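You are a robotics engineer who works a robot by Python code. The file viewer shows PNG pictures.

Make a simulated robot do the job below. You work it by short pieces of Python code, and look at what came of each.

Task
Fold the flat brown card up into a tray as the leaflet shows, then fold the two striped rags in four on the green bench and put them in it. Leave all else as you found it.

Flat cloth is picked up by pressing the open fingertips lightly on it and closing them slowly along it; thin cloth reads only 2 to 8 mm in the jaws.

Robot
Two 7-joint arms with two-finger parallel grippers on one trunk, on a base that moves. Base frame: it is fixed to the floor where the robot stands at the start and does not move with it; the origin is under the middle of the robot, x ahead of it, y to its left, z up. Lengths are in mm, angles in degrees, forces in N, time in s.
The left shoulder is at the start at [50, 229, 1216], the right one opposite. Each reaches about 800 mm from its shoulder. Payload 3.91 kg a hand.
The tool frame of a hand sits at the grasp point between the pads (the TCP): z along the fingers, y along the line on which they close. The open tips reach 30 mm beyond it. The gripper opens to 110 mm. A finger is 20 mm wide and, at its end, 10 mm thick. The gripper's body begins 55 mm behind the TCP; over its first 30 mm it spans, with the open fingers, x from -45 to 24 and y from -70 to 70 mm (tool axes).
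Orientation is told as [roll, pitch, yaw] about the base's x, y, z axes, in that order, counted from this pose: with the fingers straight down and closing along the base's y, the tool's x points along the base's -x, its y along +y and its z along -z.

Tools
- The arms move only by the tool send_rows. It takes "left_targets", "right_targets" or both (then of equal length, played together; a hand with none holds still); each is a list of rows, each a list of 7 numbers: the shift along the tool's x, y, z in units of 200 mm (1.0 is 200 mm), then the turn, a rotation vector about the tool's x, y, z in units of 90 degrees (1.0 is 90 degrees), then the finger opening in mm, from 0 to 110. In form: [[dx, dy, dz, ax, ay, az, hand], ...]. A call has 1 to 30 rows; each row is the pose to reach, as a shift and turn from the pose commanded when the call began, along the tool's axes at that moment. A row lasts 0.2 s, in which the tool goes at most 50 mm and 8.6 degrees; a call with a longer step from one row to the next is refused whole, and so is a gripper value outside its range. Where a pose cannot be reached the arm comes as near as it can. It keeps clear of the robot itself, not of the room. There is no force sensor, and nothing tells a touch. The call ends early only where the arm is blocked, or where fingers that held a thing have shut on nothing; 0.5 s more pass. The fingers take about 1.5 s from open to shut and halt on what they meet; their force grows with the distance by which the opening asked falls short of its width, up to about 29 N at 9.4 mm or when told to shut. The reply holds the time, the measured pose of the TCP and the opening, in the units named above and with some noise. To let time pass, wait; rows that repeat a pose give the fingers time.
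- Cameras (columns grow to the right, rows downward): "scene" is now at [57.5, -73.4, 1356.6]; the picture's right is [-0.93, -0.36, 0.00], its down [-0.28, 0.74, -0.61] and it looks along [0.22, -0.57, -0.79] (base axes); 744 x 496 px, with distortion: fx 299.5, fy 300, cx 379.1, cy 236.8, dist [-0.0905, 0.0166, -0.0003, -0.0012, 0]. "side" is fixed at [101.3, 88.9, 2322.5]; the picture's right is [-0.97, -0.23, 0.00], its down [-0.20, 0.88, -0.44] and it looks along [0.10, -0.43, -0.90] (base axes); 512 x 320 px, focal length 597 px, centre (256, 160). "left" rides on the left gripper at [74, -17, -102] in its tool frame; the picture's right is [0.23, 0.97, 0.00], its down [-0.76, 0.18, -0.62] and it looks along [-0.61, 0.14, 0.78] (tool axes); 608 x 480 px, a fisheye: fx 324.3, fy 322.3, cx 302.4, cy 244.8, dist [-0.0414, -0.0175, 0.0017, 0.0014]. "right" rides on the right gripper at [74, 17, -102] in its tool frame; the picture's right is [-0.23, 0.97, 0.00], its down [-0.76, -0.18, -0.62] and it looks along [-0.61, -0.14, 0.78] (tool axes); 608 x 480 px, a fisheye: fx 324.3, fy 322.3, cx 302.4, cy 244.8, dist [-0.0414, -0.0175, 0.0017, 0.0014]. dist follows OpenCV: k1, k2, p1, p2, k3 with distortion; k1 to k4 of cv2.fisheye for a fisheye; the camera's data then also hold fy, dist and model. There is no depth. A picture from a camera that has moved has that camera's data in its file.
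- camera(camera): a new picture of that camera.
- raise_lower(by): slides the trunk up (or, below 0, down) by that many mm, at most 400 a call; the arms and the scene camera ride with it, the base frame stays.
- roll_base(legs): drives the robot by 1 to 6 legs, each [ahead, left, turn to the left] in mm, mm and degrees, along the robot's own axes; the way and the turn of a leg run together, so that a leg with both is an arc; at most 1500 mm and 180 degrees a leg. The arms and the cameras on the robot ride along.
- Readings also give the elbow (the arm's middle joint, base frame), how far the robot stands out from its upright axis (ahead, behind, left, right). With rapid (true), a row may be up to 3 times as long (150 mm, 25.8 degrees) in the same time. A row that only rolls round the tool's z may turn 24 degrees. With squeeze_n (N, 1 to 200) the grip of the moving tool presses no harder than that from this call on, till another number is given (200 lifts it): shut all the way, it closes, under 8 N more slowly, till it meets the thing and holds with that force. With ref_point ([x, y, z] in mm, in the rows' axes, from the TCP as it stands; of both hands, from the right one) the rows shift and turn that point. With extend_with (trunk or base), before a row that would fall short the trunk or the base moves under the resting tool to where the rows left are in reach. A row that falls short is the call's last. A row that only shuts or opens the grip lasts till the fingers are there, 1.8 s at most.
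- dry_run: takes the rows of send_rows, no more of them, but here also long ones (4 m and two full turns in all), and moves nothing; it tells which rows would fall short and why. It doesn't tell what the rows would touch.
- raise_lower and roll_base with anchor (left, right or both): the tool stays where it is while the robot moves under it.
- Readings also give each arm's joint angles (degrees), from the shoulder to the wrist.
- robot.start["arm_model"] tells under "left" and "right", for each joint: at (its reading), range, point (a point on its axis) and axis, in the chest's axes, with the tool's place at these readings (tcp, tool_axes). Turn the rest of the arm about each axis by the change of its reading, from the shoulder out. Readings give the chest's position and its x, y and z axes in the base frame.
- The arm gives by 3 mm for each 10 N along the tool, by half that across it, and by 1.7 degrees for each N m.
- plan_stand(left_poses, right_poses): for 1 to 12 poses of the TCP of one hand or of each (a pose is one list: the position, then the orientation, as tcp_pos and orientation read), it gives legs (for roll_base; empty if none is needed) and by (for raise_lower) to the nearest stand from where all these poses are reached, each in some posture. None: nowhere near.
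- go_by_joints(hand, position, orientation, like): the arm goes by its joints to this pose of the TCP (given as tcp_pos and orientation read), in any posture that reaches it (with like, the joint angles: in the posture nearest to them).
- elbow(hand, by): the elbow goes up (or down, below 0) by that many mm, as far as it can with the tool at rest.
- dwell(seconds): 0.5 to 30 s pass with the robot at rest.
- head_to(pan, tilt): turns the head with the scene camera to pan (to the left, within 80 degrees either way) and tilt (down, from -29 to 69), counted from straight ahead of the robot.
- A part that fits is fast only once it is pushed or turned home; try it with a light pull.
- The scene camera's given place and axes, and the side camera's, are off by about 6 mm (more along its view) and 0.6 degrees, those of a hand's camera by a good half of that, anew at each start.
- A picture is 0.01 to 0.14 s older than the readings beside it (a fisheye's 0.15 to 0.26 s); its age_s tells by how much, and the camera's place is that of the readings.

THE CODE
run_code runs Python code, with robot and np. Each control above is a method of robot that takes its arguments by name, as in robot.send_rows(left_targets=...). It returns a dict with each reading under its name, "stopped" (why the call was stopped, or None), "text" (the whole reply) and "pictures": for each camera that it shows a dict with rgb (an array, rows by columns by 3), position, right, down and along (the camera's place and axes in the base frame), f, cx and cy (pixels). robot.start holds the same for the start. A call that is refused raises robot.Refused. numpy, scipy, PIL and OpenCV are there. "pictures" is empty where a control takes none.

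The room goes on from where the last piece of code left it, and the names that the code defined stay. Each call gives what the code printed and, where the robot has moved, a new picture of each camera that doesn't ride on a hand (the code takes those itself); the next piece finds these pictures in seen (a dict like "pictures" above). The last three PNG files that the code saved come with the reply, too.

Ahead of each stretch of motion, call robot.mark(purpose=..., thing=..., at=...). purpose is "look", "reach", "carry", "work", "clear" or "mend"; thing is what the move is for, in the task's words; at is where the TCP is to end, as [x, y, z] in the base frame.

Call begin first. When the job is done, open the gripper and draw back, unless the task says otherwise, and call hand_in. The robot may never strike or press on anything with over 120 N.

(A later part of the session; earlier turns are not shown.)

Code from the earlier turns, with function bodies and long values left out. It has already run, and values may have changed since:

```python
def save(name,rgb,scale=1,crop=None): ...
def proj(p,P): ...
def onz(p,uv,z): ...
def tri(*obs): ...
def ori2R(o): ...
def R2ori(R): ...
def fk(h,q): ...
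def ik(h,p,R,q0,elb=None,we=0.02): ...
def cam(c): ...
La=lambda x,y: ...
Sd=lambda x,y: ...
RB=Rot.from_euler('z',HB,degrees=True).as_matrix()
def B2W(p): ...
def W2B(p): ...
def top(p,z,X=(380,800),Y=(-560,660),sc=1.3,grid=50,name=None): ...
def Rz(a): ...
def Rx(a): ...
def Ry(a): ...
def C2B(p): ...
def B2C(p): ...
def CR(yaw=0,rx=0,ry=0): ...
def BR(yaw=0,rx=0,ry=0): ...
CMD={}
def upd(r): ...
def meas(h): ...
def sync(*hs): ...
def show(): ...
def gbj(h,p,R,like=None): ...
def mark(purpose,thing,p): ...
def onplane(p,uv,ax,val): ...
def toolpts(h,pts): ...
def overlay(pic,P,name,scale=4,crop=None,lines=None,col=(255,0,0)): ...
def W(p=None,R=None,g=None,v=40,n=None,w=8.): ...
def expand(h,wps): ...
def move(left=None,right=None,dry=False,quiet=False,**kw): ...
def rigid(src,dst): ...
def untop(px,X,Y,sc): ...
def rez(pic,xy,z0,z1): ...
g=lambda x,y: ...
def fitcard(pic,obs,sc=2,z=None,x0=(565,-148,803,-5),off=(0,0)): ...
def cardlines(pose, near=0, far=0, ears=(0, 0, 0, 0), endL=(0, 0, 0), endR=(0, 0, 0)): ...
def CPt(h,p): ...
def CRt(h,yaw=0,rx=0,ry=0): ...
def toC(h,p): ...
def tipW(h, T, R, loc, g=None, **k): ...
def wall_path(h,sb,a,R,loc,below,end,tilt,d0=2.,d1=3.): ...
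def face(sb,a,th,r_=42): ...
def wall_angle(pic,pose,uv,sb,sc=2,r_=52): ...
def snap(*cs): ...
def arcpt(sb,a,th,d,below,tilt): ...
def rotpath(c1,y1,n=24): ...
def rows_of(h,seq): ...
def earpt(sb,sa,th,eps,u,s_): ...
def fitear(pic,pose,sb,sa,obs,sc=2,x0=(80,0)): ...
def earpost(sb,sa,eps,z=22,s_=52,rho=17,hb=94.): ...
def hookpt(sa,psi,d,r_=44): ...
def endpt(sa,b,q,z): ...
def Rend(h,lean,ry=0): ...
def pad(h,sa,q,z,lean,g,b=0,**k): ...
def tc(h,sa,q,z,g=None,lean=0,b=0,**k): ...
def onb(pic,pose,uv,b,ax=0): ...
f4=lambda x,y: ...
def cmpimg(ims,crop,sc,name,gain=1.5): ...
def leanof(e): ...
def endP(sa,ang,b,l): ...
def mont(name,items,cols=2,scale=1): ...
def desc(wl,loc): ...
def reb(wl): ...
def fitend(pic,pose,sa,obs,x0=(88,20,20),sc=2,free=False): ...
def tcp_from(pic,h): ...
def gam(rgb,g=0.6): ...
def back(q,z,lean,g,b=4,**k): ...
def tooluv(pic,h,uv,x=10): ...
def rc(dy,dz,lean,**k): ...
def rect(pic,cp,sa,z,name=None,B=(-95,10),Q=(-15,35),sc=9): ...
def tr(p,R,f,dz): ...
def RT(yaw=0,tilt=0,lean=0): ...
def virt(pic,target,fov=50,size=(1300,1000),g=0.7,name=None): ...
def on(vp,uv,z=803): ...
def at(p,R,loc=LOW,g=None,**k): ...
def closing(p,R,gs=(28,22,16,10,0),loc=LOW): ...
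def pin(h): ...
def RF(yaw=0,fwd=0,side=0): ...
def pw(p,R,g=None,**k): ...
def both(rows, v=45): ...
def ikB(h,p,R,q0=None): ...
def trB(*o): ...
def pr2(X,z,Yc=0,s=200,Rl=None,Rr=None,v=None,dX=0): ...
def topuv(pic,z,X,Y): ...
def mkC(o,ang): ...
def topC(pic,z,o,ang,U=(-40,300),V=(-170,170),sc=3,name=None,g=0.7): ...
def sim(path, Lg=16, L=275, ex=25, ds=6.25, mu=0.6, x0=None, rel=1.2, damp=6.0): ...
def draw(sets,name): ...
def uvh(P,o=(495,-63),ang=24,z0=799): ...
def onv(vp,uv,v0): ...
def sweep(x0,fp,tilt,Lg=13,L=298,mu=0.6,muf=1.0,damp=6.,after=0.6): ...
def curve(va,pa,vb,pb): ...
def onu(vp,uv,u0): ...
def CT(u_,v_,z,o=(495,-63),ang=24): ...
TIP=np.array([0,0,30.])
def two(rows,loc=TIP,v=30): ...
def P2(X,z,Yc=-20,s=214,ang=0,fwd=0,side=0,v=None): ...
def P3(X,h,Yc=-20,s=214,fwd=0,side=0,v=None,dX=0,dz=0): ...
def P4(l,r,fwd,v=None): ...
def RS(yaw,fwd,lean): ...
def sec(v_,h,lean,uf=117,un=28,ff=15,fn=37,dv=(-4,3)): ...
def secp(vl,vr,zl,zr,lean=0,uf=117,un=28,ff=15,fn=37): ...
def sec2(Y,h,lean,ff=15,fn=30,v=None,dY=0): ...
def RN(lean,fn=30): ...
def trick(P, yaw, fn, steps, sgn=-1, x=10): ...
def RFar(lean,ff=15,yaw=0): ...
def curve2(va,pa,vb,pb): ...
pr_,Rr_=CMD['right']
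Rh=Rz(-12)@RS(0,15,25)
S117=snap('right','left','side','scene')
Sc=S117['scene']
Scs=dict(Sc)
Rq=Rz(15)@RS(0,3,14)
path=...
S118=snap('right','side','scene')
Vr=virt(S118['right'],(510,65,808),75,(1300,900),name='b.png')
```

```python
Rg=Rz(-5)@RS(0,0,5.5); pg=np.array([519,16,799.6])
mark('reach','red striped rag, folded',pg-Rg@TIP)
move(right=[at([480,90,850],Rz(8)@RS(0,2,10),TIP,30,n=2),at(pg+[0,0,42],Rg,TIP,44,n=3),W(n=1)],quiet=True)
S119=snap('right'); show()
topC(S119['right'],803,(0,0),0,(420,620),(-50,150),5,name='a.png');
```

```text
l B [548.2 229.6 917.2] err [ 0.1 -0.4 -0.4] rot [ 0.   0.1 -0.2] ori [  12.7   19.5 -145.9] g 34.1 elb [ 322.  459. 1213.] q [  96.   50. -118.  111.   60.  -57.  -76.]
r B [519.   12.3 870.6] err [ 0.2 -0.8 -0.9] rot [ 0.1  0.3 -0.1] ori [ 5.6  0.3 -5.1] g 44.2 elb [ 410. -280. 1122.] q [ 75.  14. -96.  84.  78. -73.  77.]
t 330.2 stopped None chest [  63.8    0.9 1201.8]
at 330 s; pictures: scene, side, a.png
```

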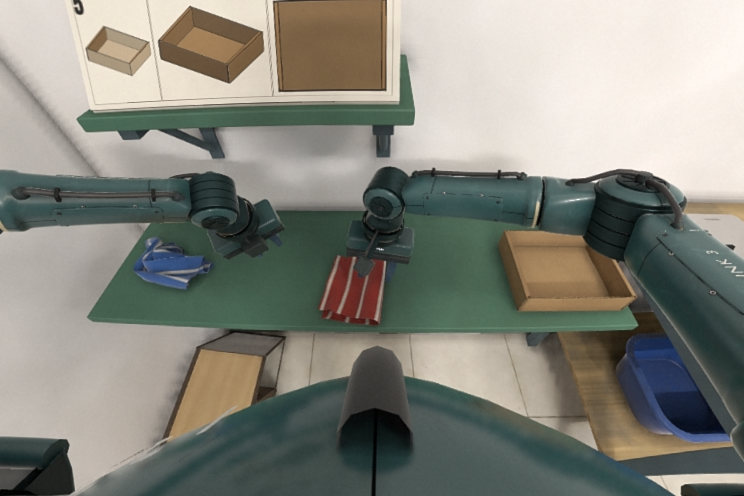

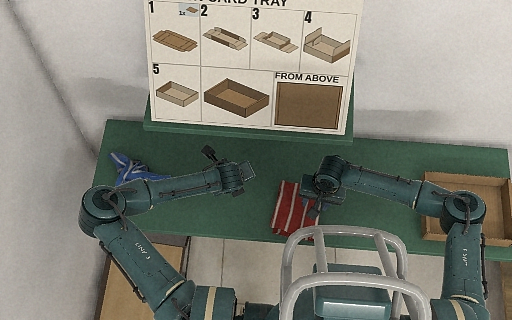

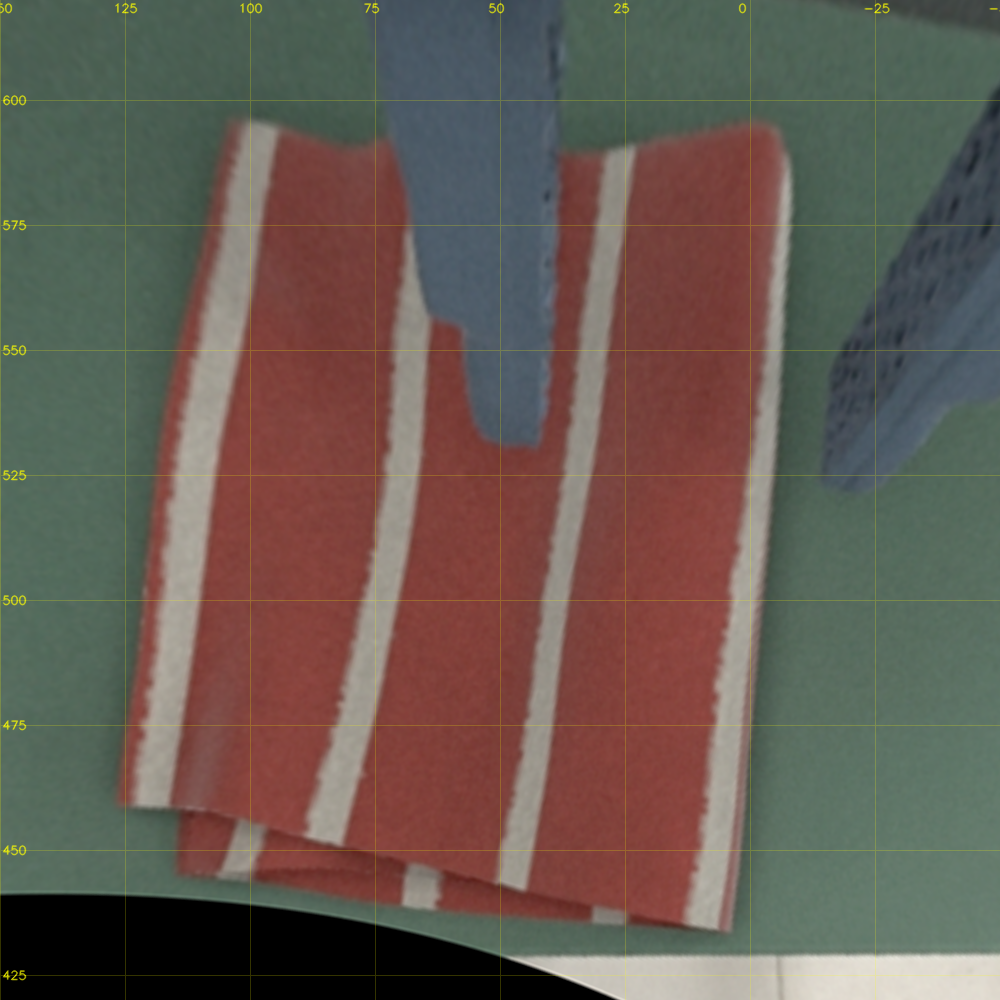

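```python
pg=np.array([519,14.5,799.6])
move(right=[at(pg+[0,0,12],Rg,TIP,44,n=2),at(pg,Rg,TIP,44,n=2),W(n=1)])
move(right=[at(pg+[0,0,dz],Rg,TIP,g) for g,dz in((35,0),(26,0.3),(16,0.6),(0,1))]+[W(n=1)])
S120=snap('right','left')
Vr=virt(S120['right'],(510,35,808),65,(1200,900),name='b.png')
```

```text
l B [547.8 229.3 917.8] err [-0.4 -0.6  0.2] rot [ 0.1 -0.  -0.2] ori [  12.7   19.6 -145.9] g 34.1 elb [ 322.  459. 1214.] q [  96.   50. -118.  111.   60.  -57.  -76.]
r B [519.3  11.  831.1] err [ 0.5 -0.6  1.6] rot [ 0.1  0.2 -0. ] ori [ 5.6  0.2 -5. ] g 44.2 elb [ 405. -274. 1101.] q [ 71.  12. -98.  79.  75. -70.  75.]
t 331.2 stopped None chest [  63.     0.5 1201.9]
l B [548.  229.4 917.5] err [-0.2 -0.6 -0.1] rot [ 0.   0.1 -0.2] ori [  12.7   19.5 -145.9] g 34.1 elb [ 322.  459. 1213.] q [  96.   50. -118.  111.   60.  -57.  -76.]
r B [519.   11.  830.7] err [ 0.2 -0.6  0.2] rot [ 0.3 -0.  -0.1] ori [ 5.8  0.  -5.1] g 4.2 elb [ 405. -275. 1101.] q [ 71.  13. -98.  80.  75. -70.  76.]
t 333.6 stopped None chest [  63.4    0.6 1201.8]
at 334 s; pictures: scene, side, b.png
```

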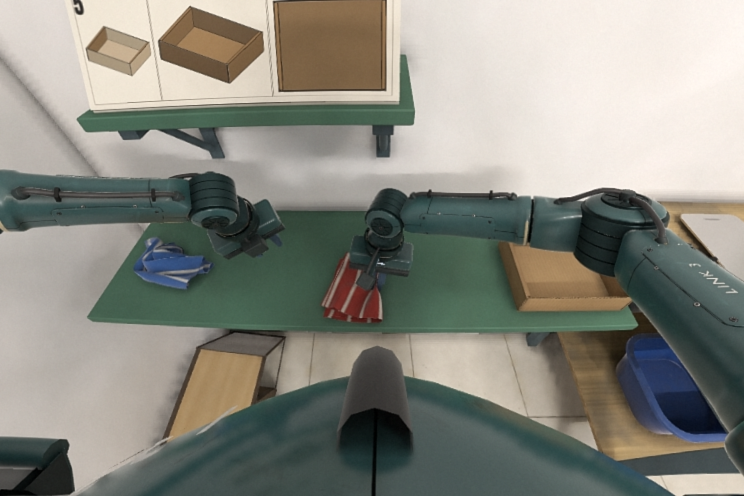

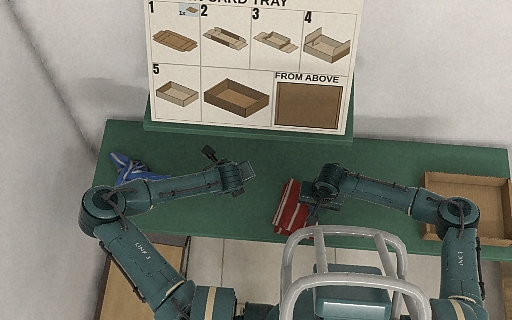

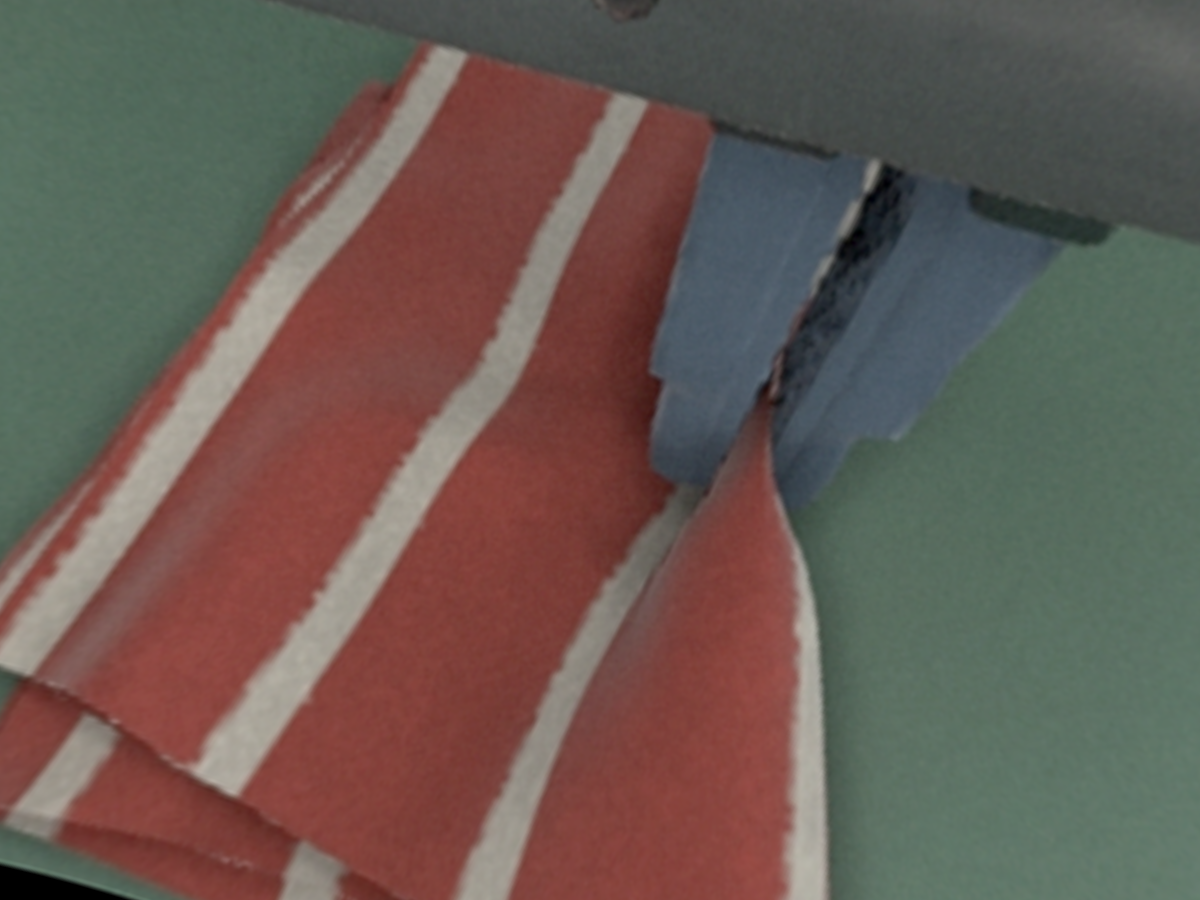

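```python
mark('carry','red striped rag, into the tray',np.array([588,-392,836.]))
move(right=[at([519,4,815],Rg,TIP,0,n=2),at([519,-35,850],Rz(0)@RS(0,2,3),TIP,0,n=3),at([517,-100,900],RT(12,2),TIP,0,n=4),at([512,-175,950],RT(32,0),TIP,0,n=4),W(n=1)])
S121=snap('right','scene')
virt(S121['scene'],(512,-175,890),35,(900,800),name='a.png')
Vr=virt(S121['right'],(512,-175,900),80,(1000,800),name='b.png')
```

```text
l B [548.1 229.5 917.4] err [-0.1 -0.5 -0.2] rot [ 0.   0.1 -0.2] ori [  12.7   19.5 -145.9] g 34.1 elb [ 322.  460. 1213.] q [  96.   51. -118.  111.   61.  -57.  -76.]
r B [ 512.4 -175.7  979.7] err [ 0.4 -0.7 -0.3] rot [-0.1  0.2  0. ] ori [-0.   0.2 32. ] g 4.2 elb [ 353. -429. 1197.] q [ 90.  44. -95. 105.  88. -85.  30.]
t 336.9 stopped None chest [  63.6    0.5 1200.5]
at 337 s; pictures: scene, side, a.png, b.png
```

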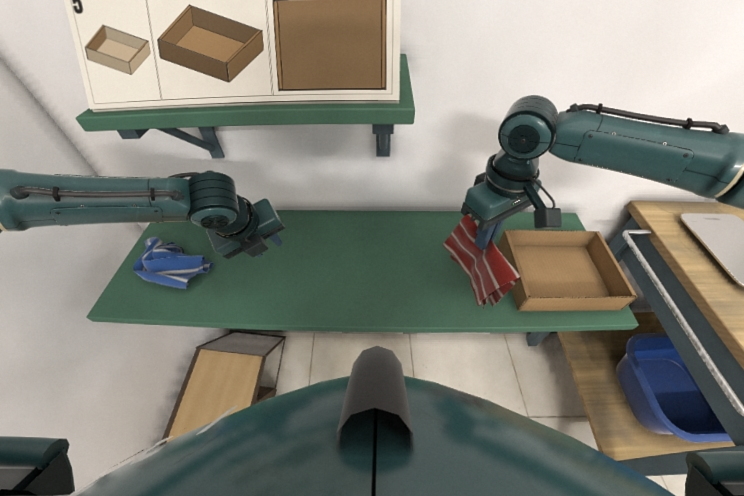

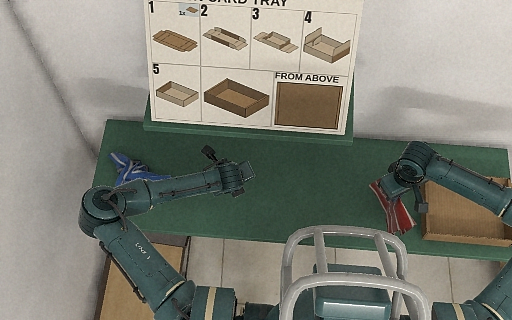

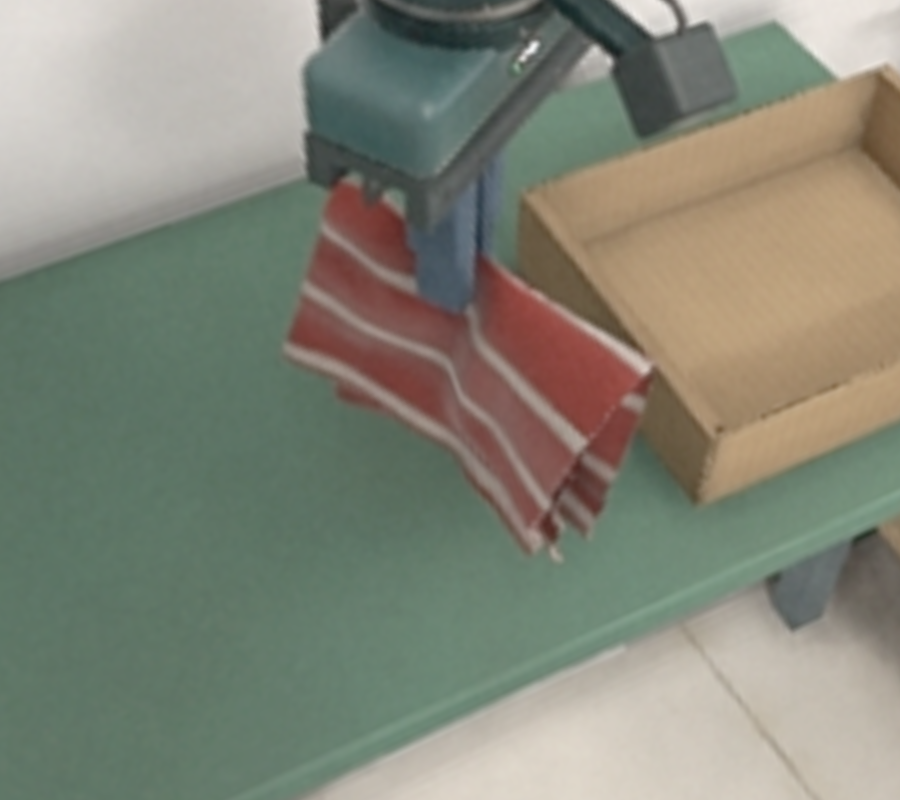

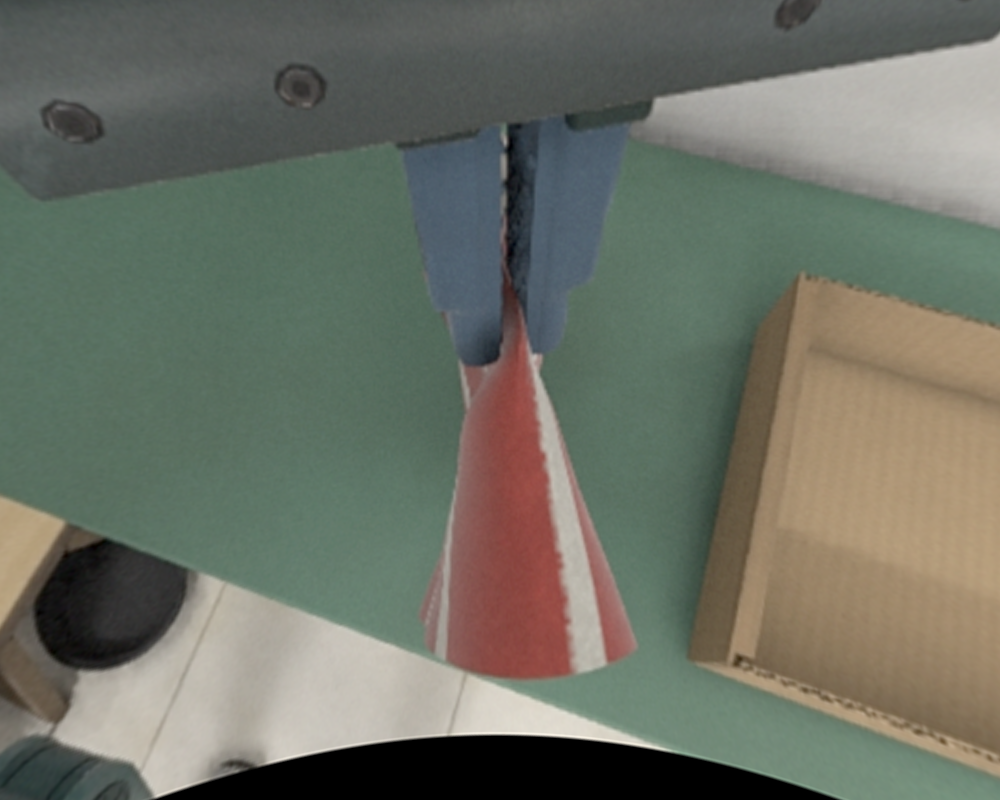

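```python
R9=RT(90,0)
path=[([505,-205,985],RT(48,0),2),([498,-300,988],RT(76,0),4),([492,-386,975],R9,4),([486,-386,925],R9,3),([492,-386,911],R9,1),([520,-386,888],R9,2),([552,-386,856],R9,3),([576,-386,828],R9,2),([588,-386,812],R9,2)]
move(right=[at(p,R,TIP,0,n=n) for p,R,n in path]+[W(n=1)])
S122=snap('right','scene','side')
mont('a.png',[topC(S122[c],806,(0,0),0,(430,700),(-540,-240),3) for c in('scene','side')],2)
Vr=virt(S122['right'],(560,-400,810),90,(1100,900),name='b.png')
```

```text
l B [548.  229.4 917.5] err [-0.2 -0.6 -0.1] rot [ 0.   0.1 -0.2] ori [  12.7   19.5 -145.9] g 34.1 elb [ 322.  459. 1213.] q [  96.   50. -118.  111.   60.  -57.  -76.]
r B [ 588.  -386.4  841.6] err [-0.  -0.4 -0.4] rot [ 0.1  0.1 -0.2] ori [ 0.1 -0.1 89.8] g 3.9 elb [ 318. -456. 1144.] q [ 75.  51. -98.  68.  88. -68. -72.]
t 344.4 stopped None chest [  63.5    0.8 1201.3]
at 344 s; pictures: scene, side, a.png, b.png
```

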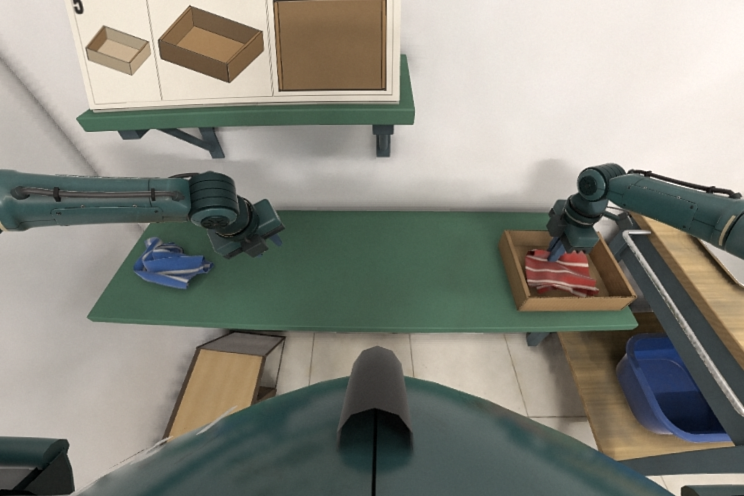

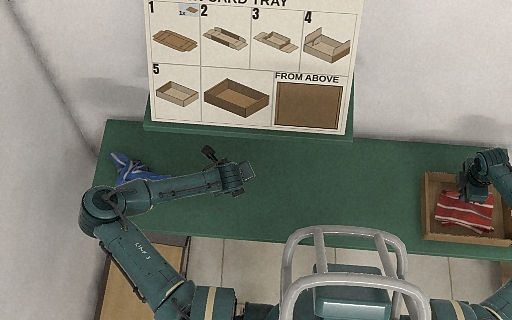

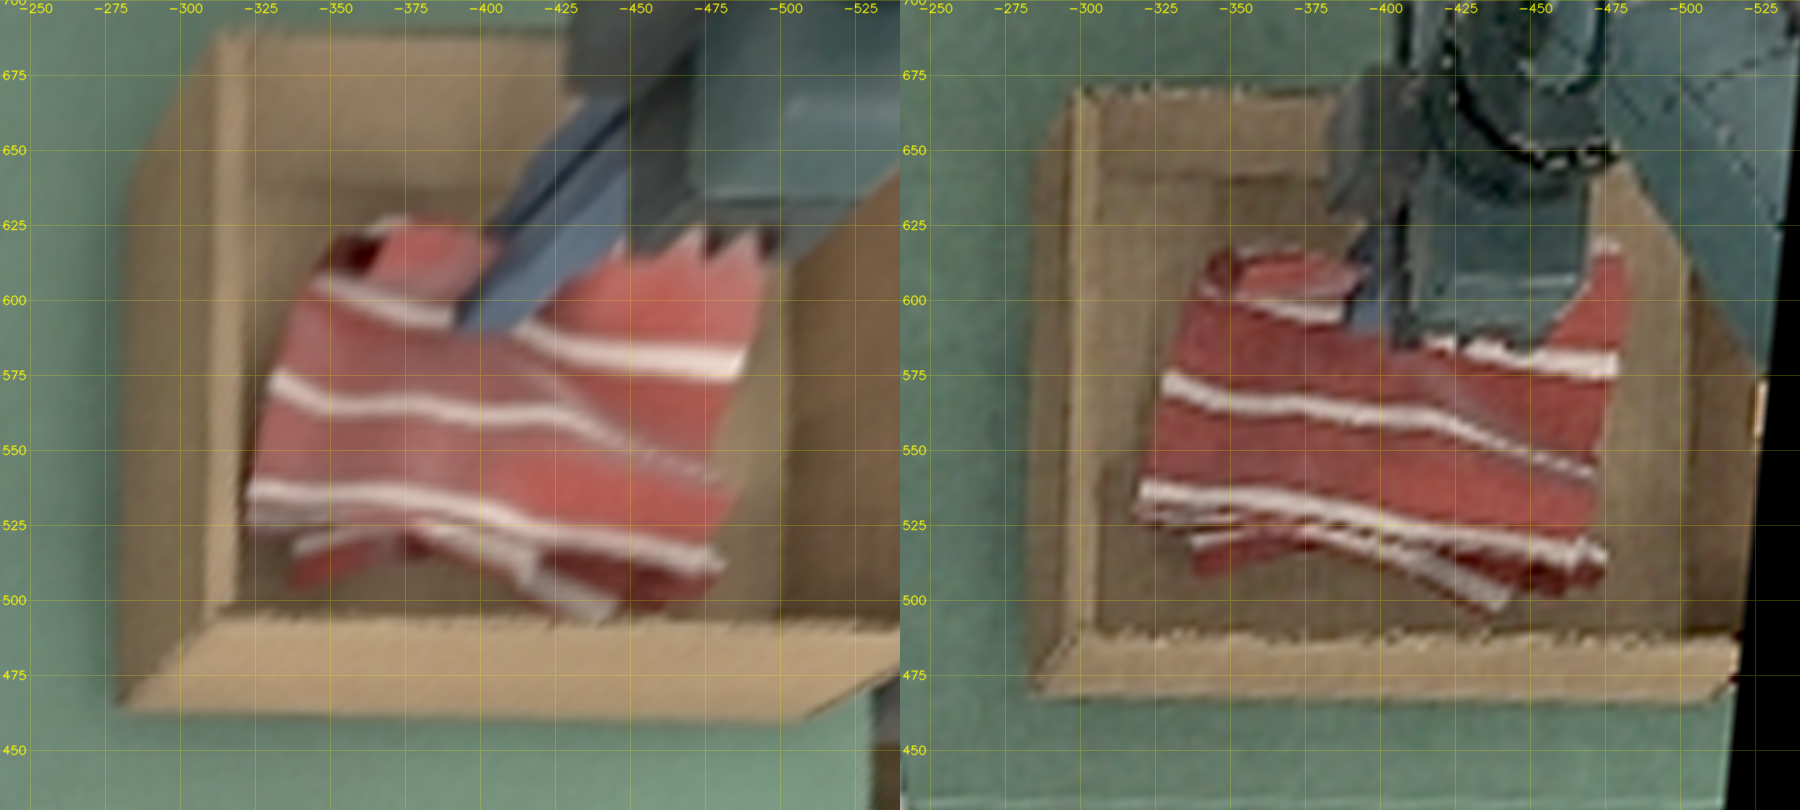

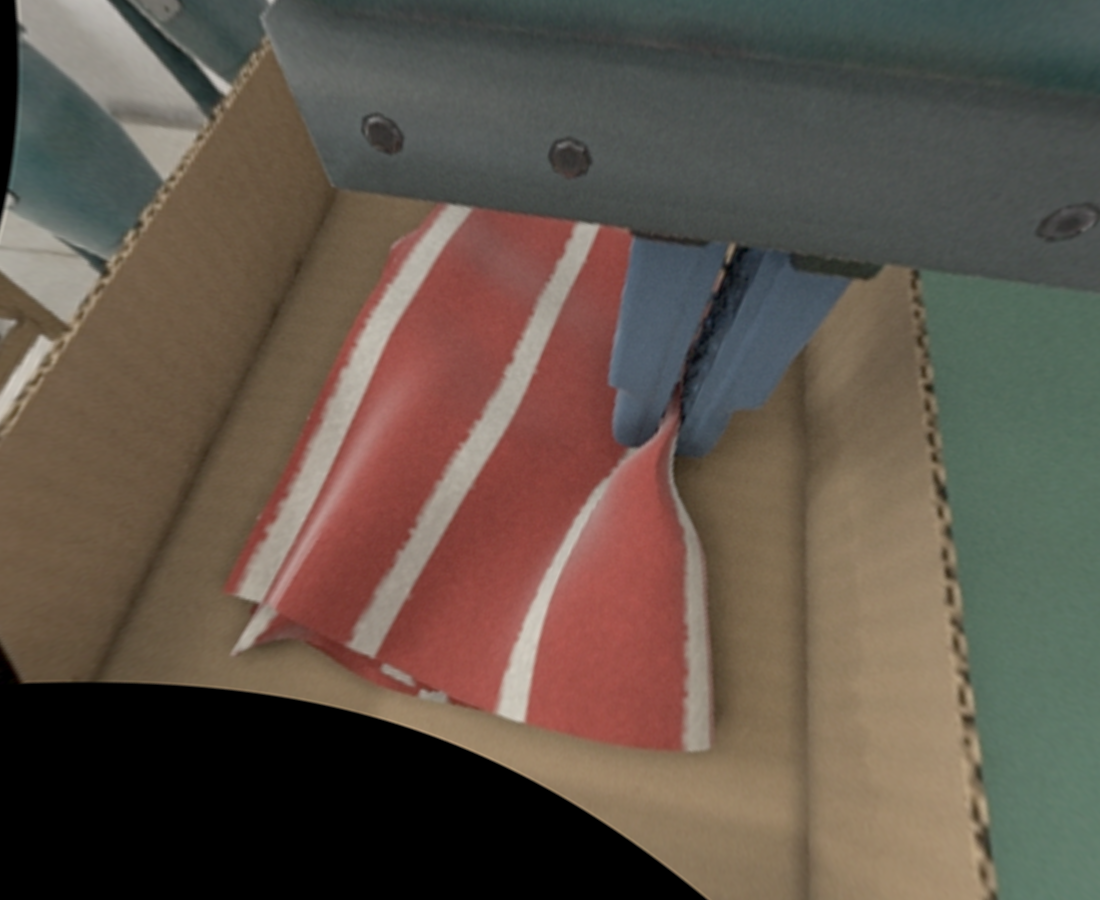

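```python
mark('clear','red striped rag',np.array([560,-350,950.]))
move(right=[at([590,-386,813],R9,TIP,18,n=1),at([594,-386,817],R9,TIP,34,n=2),at([595,-386,845],R9,TIP,36,n=2),at([585,-380,890],R9,TIP,36,n=2),at([560,-345,925],RF(85,4,0),TIP,36,n=2),W(n=1)])
S123=snap('right','scene','side')
mont('a.png',[topC(S123[c],808,(0,0),0,(430,700),(-540,-240),3) for c in('right','side')],2)
Vr=virt(S123['right'],(560,-400,810),80,(1100,900),name='b.png')
```

```text
l B [548.2 229.4 917.3] err [ 0.  -0.6 -0.3] rot [ 0.   0.1 -0.2] ori [  12.7   19.5 -145.9] g 34.1 elb [ 322.  459. 1213.] q [  96.   50. -118.  111.   60.  -57.  -76.]
r B [ 558.3 -345.8  954.3] err [ 0.4 -0.8 -0.6] rot [ 0.1 -0.  -0.1] ori [-4.  -0.4 84.9] g 36.9 elb [ 284. -488. 1189.] q [ 86.  61. -95.  93.  86. -78. -52.]
t 346.9 stopped None chest [  63.7    0.7 1201.8]
at 347 s; pictures: scene, side, a.png, b.png
```

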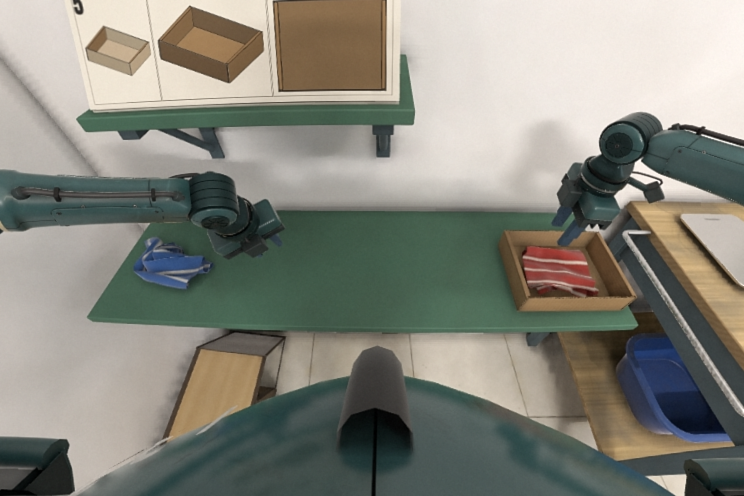

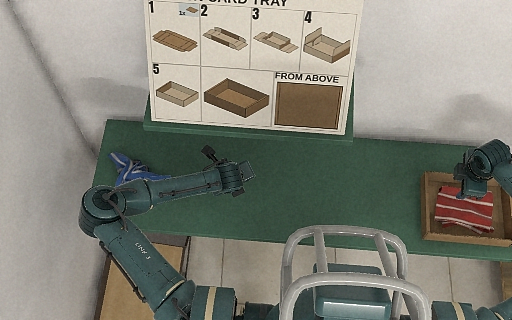

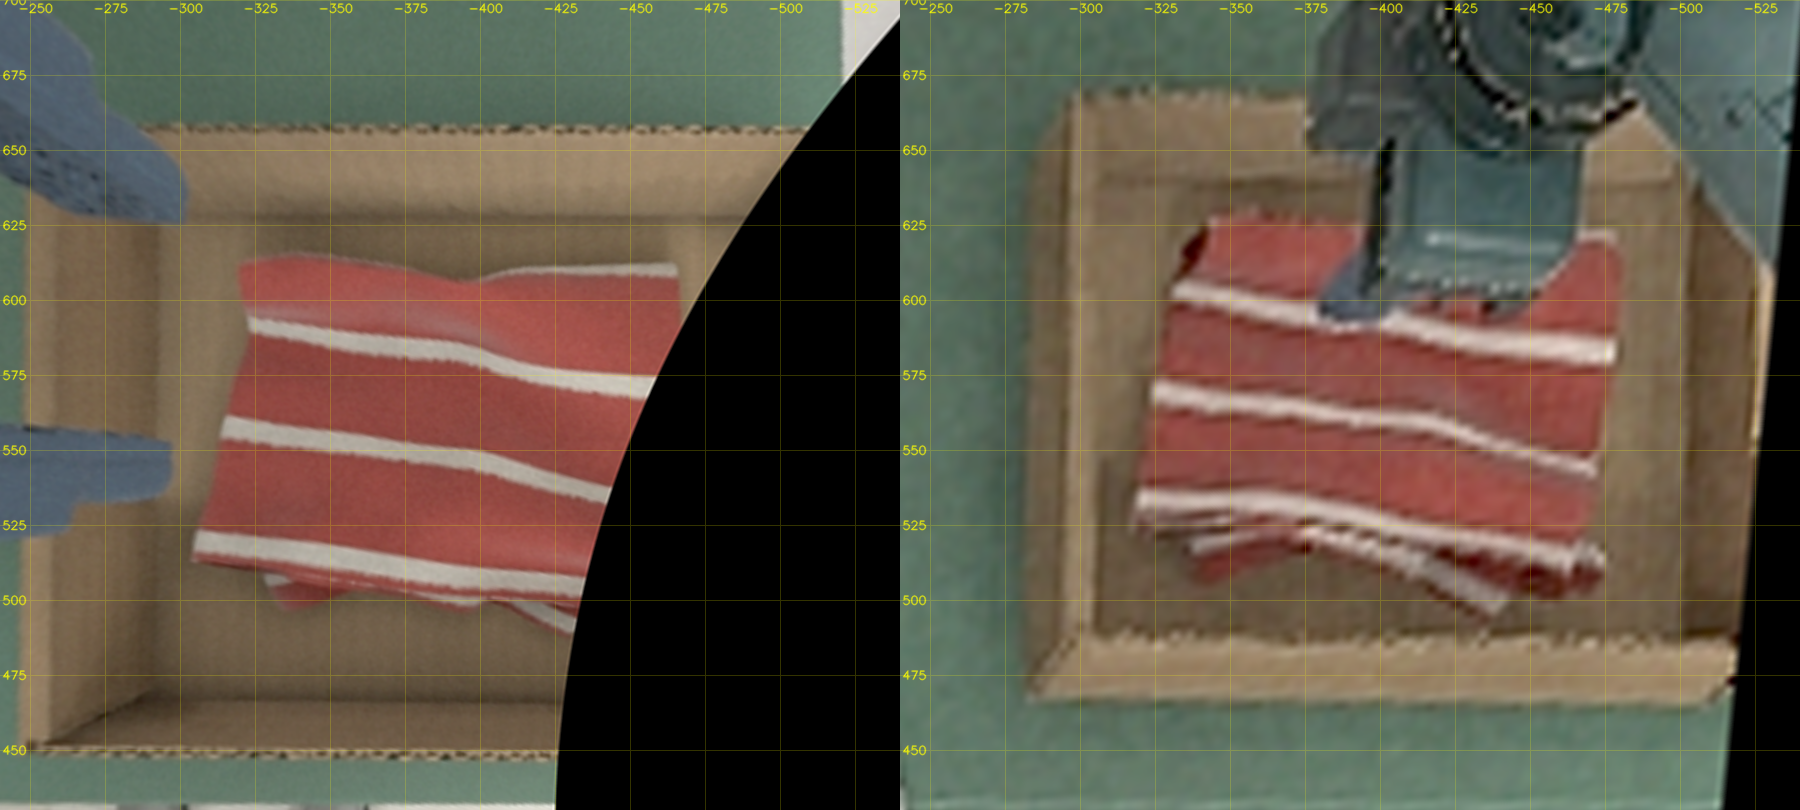

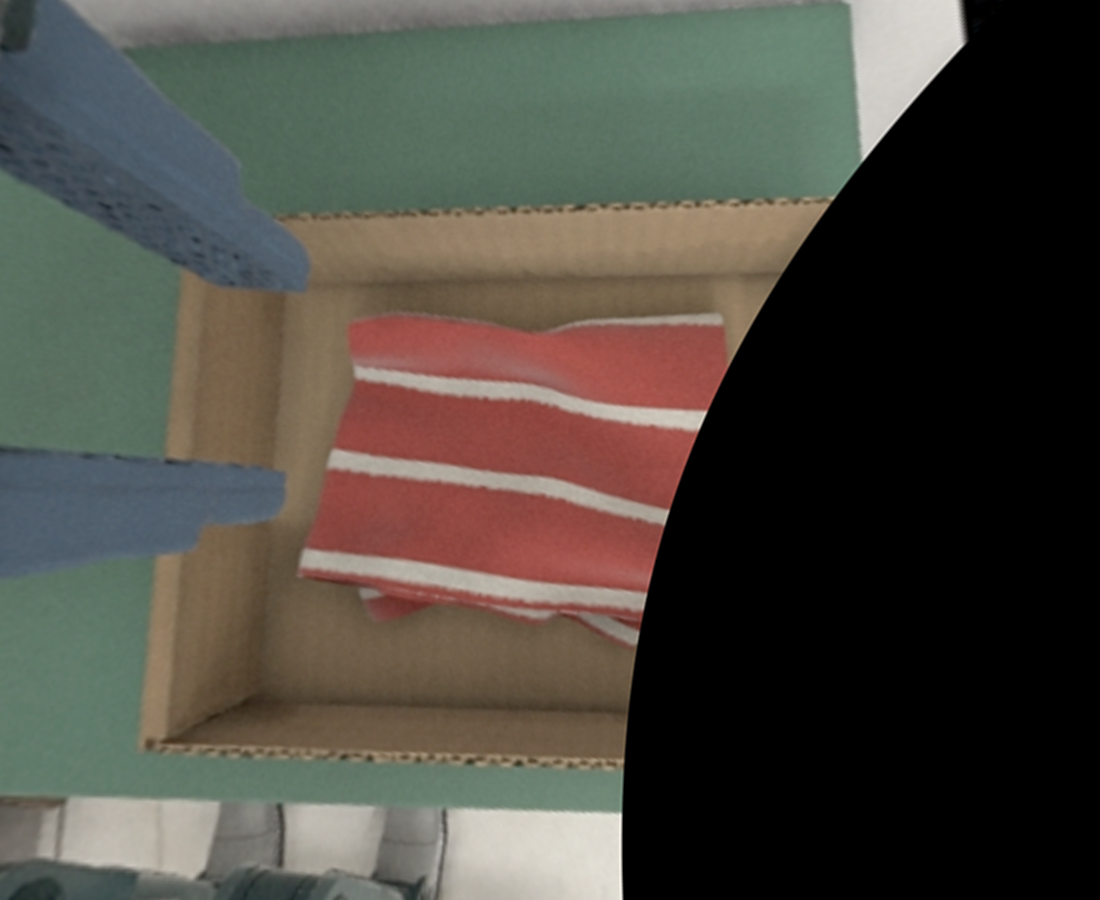

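```python
Vs=virt(S123['scene'],(550,-392,815),20,(1000,800),g=.6)
Vd=virt(S123['side'],(550,-392,815),9,(1000,800),g=.6)
mont('a.png',[Vs['rgb'],Vd['rgb']],2)
save('b.png',gam(S123['right']['rgb'],.7),2.2)
```

```text
at 347 s; pictures: a.png, b.png
```

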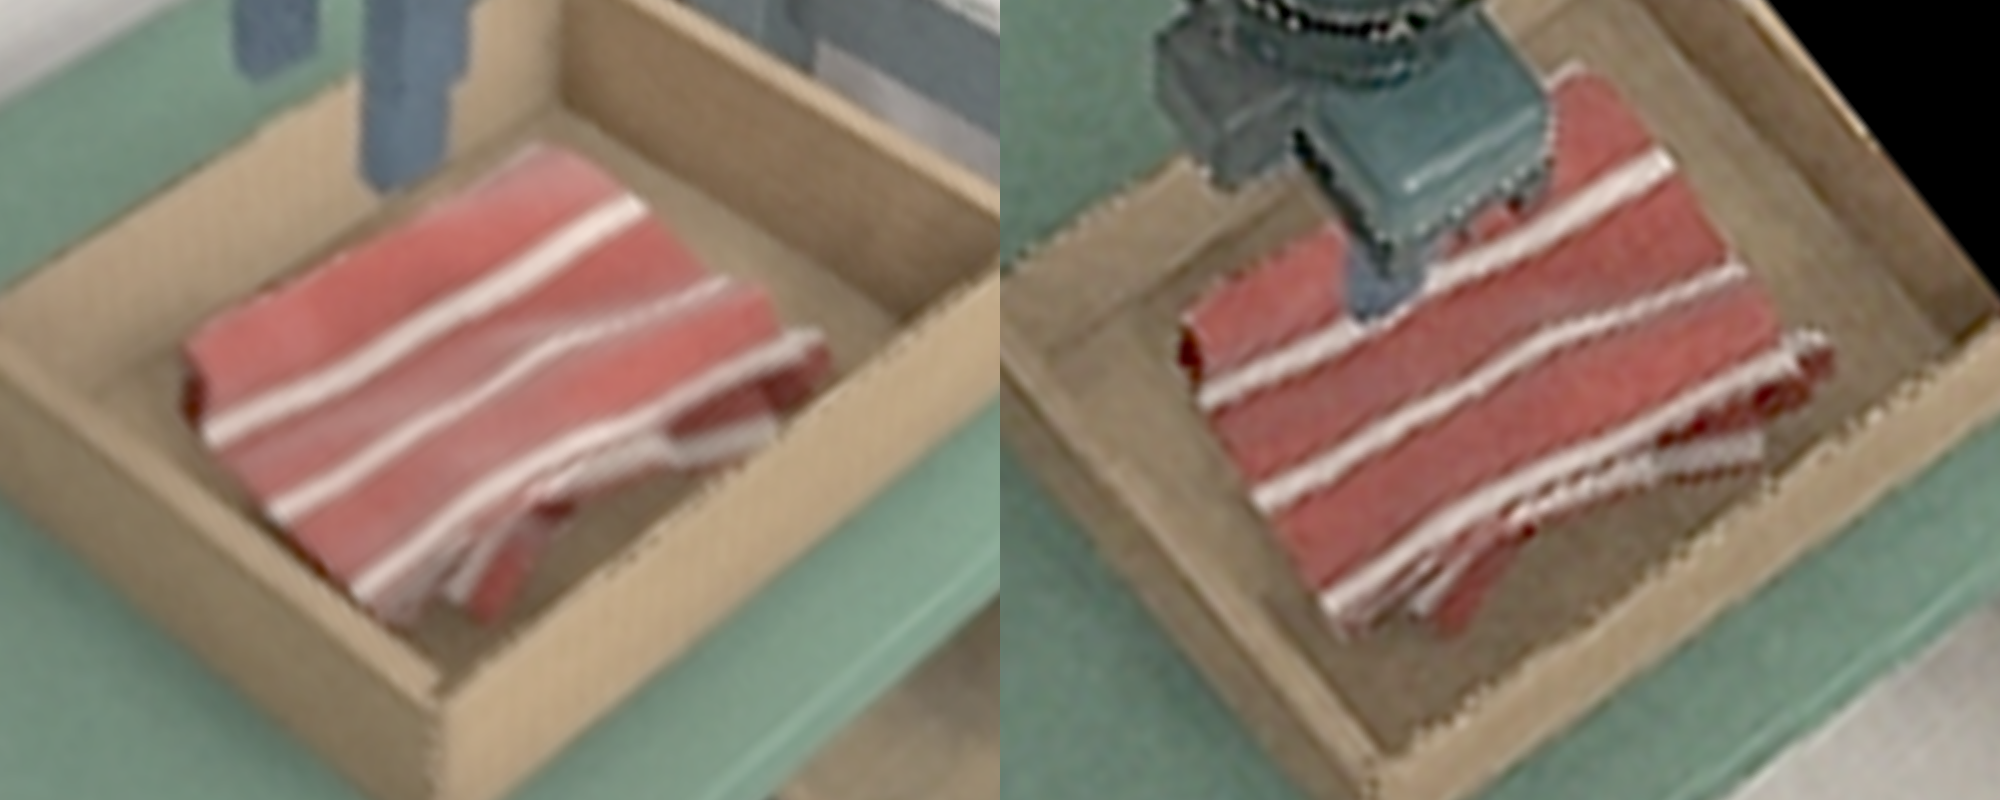

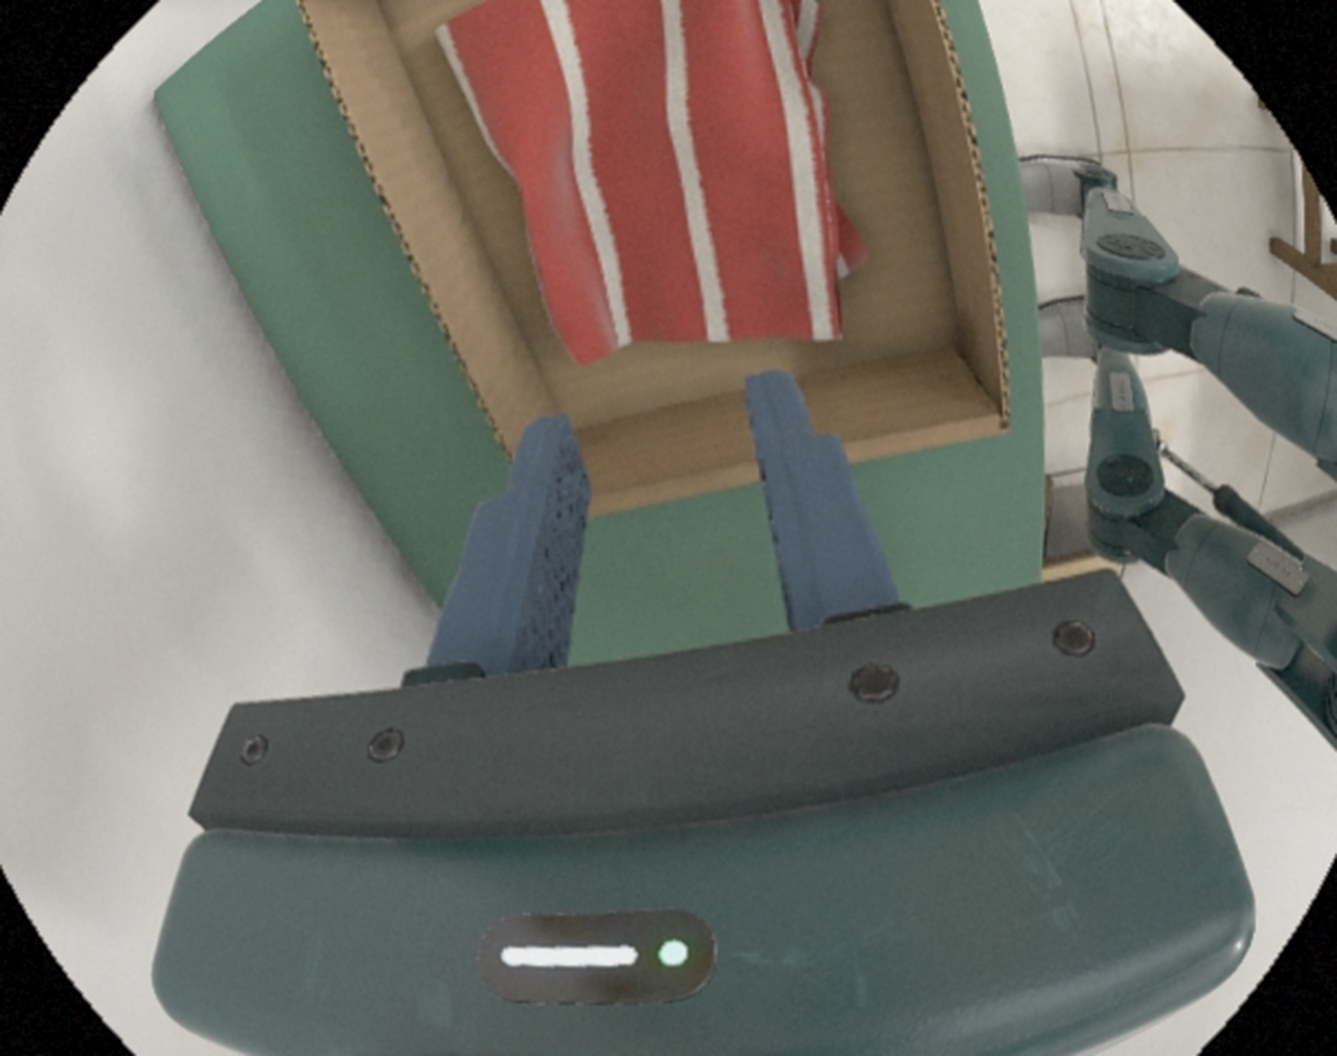

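```python
mark('work','red striped rag, patting it flat in the tray',np.array([530,-372,839.]))
move(right=[at([532,-370,868],R9,TIP,26,n=3),at([530,-372,838],R9,TIP,26,n=2),at([530,-372,809],R9,TIP,26,n=6),W(n=1)],quiet=True)
S124=snap('right','scene'); show()
mark('clear','red striped rag',np.array([530,-300,950.]))
move(right=[at([530,-372,840],R9,TIP,26,n=2),at([528,-360,885],R9,TIP,30,n=2),at([520,-300,925],RF(85,6,0),TIP,36,n=2),W(n=1)],quiet=True)
S125=snap('right','scene','side')
Vs=virt(S125['scene'],(550,-392,815),20,(1000,800),g=.6)
Vd=virt(S125['side'],(550,-392,815),9,(1000,800),g=.6)
mont('a.png',[Vs['rgb'],Vd['rgb']],2)
Vr=virt(S124['right'],(545,-400,810),90,(1100,900),name='b.png')
```

```text
l B [548.2 229.4 917.1] err [ 0.  -0.6 -0.5] rot [ 0.   0.1 -0.2] ori [  12.7   19.5 -145.9] g 34.1 elb [ 322.  460. 1213.] q [  96.   51. -118.  111.   60.  -57.  -76.]
r B [ 530.3 -372.2  838.9] err [ 0.3 -0.2 -0.1] rot [ 0.3 -0.1  0.1] ori [-0.1 -0.3 90.1] g 26.0 elb [ 280. -487. 1153.] q [  75.   60. -101.   87.   84.  -66.  -62.]
t 349.5 stopped None chest [  63.7    0.8 1200.6]
at 351 s; pictures: scene, side, a.png, b.png
```

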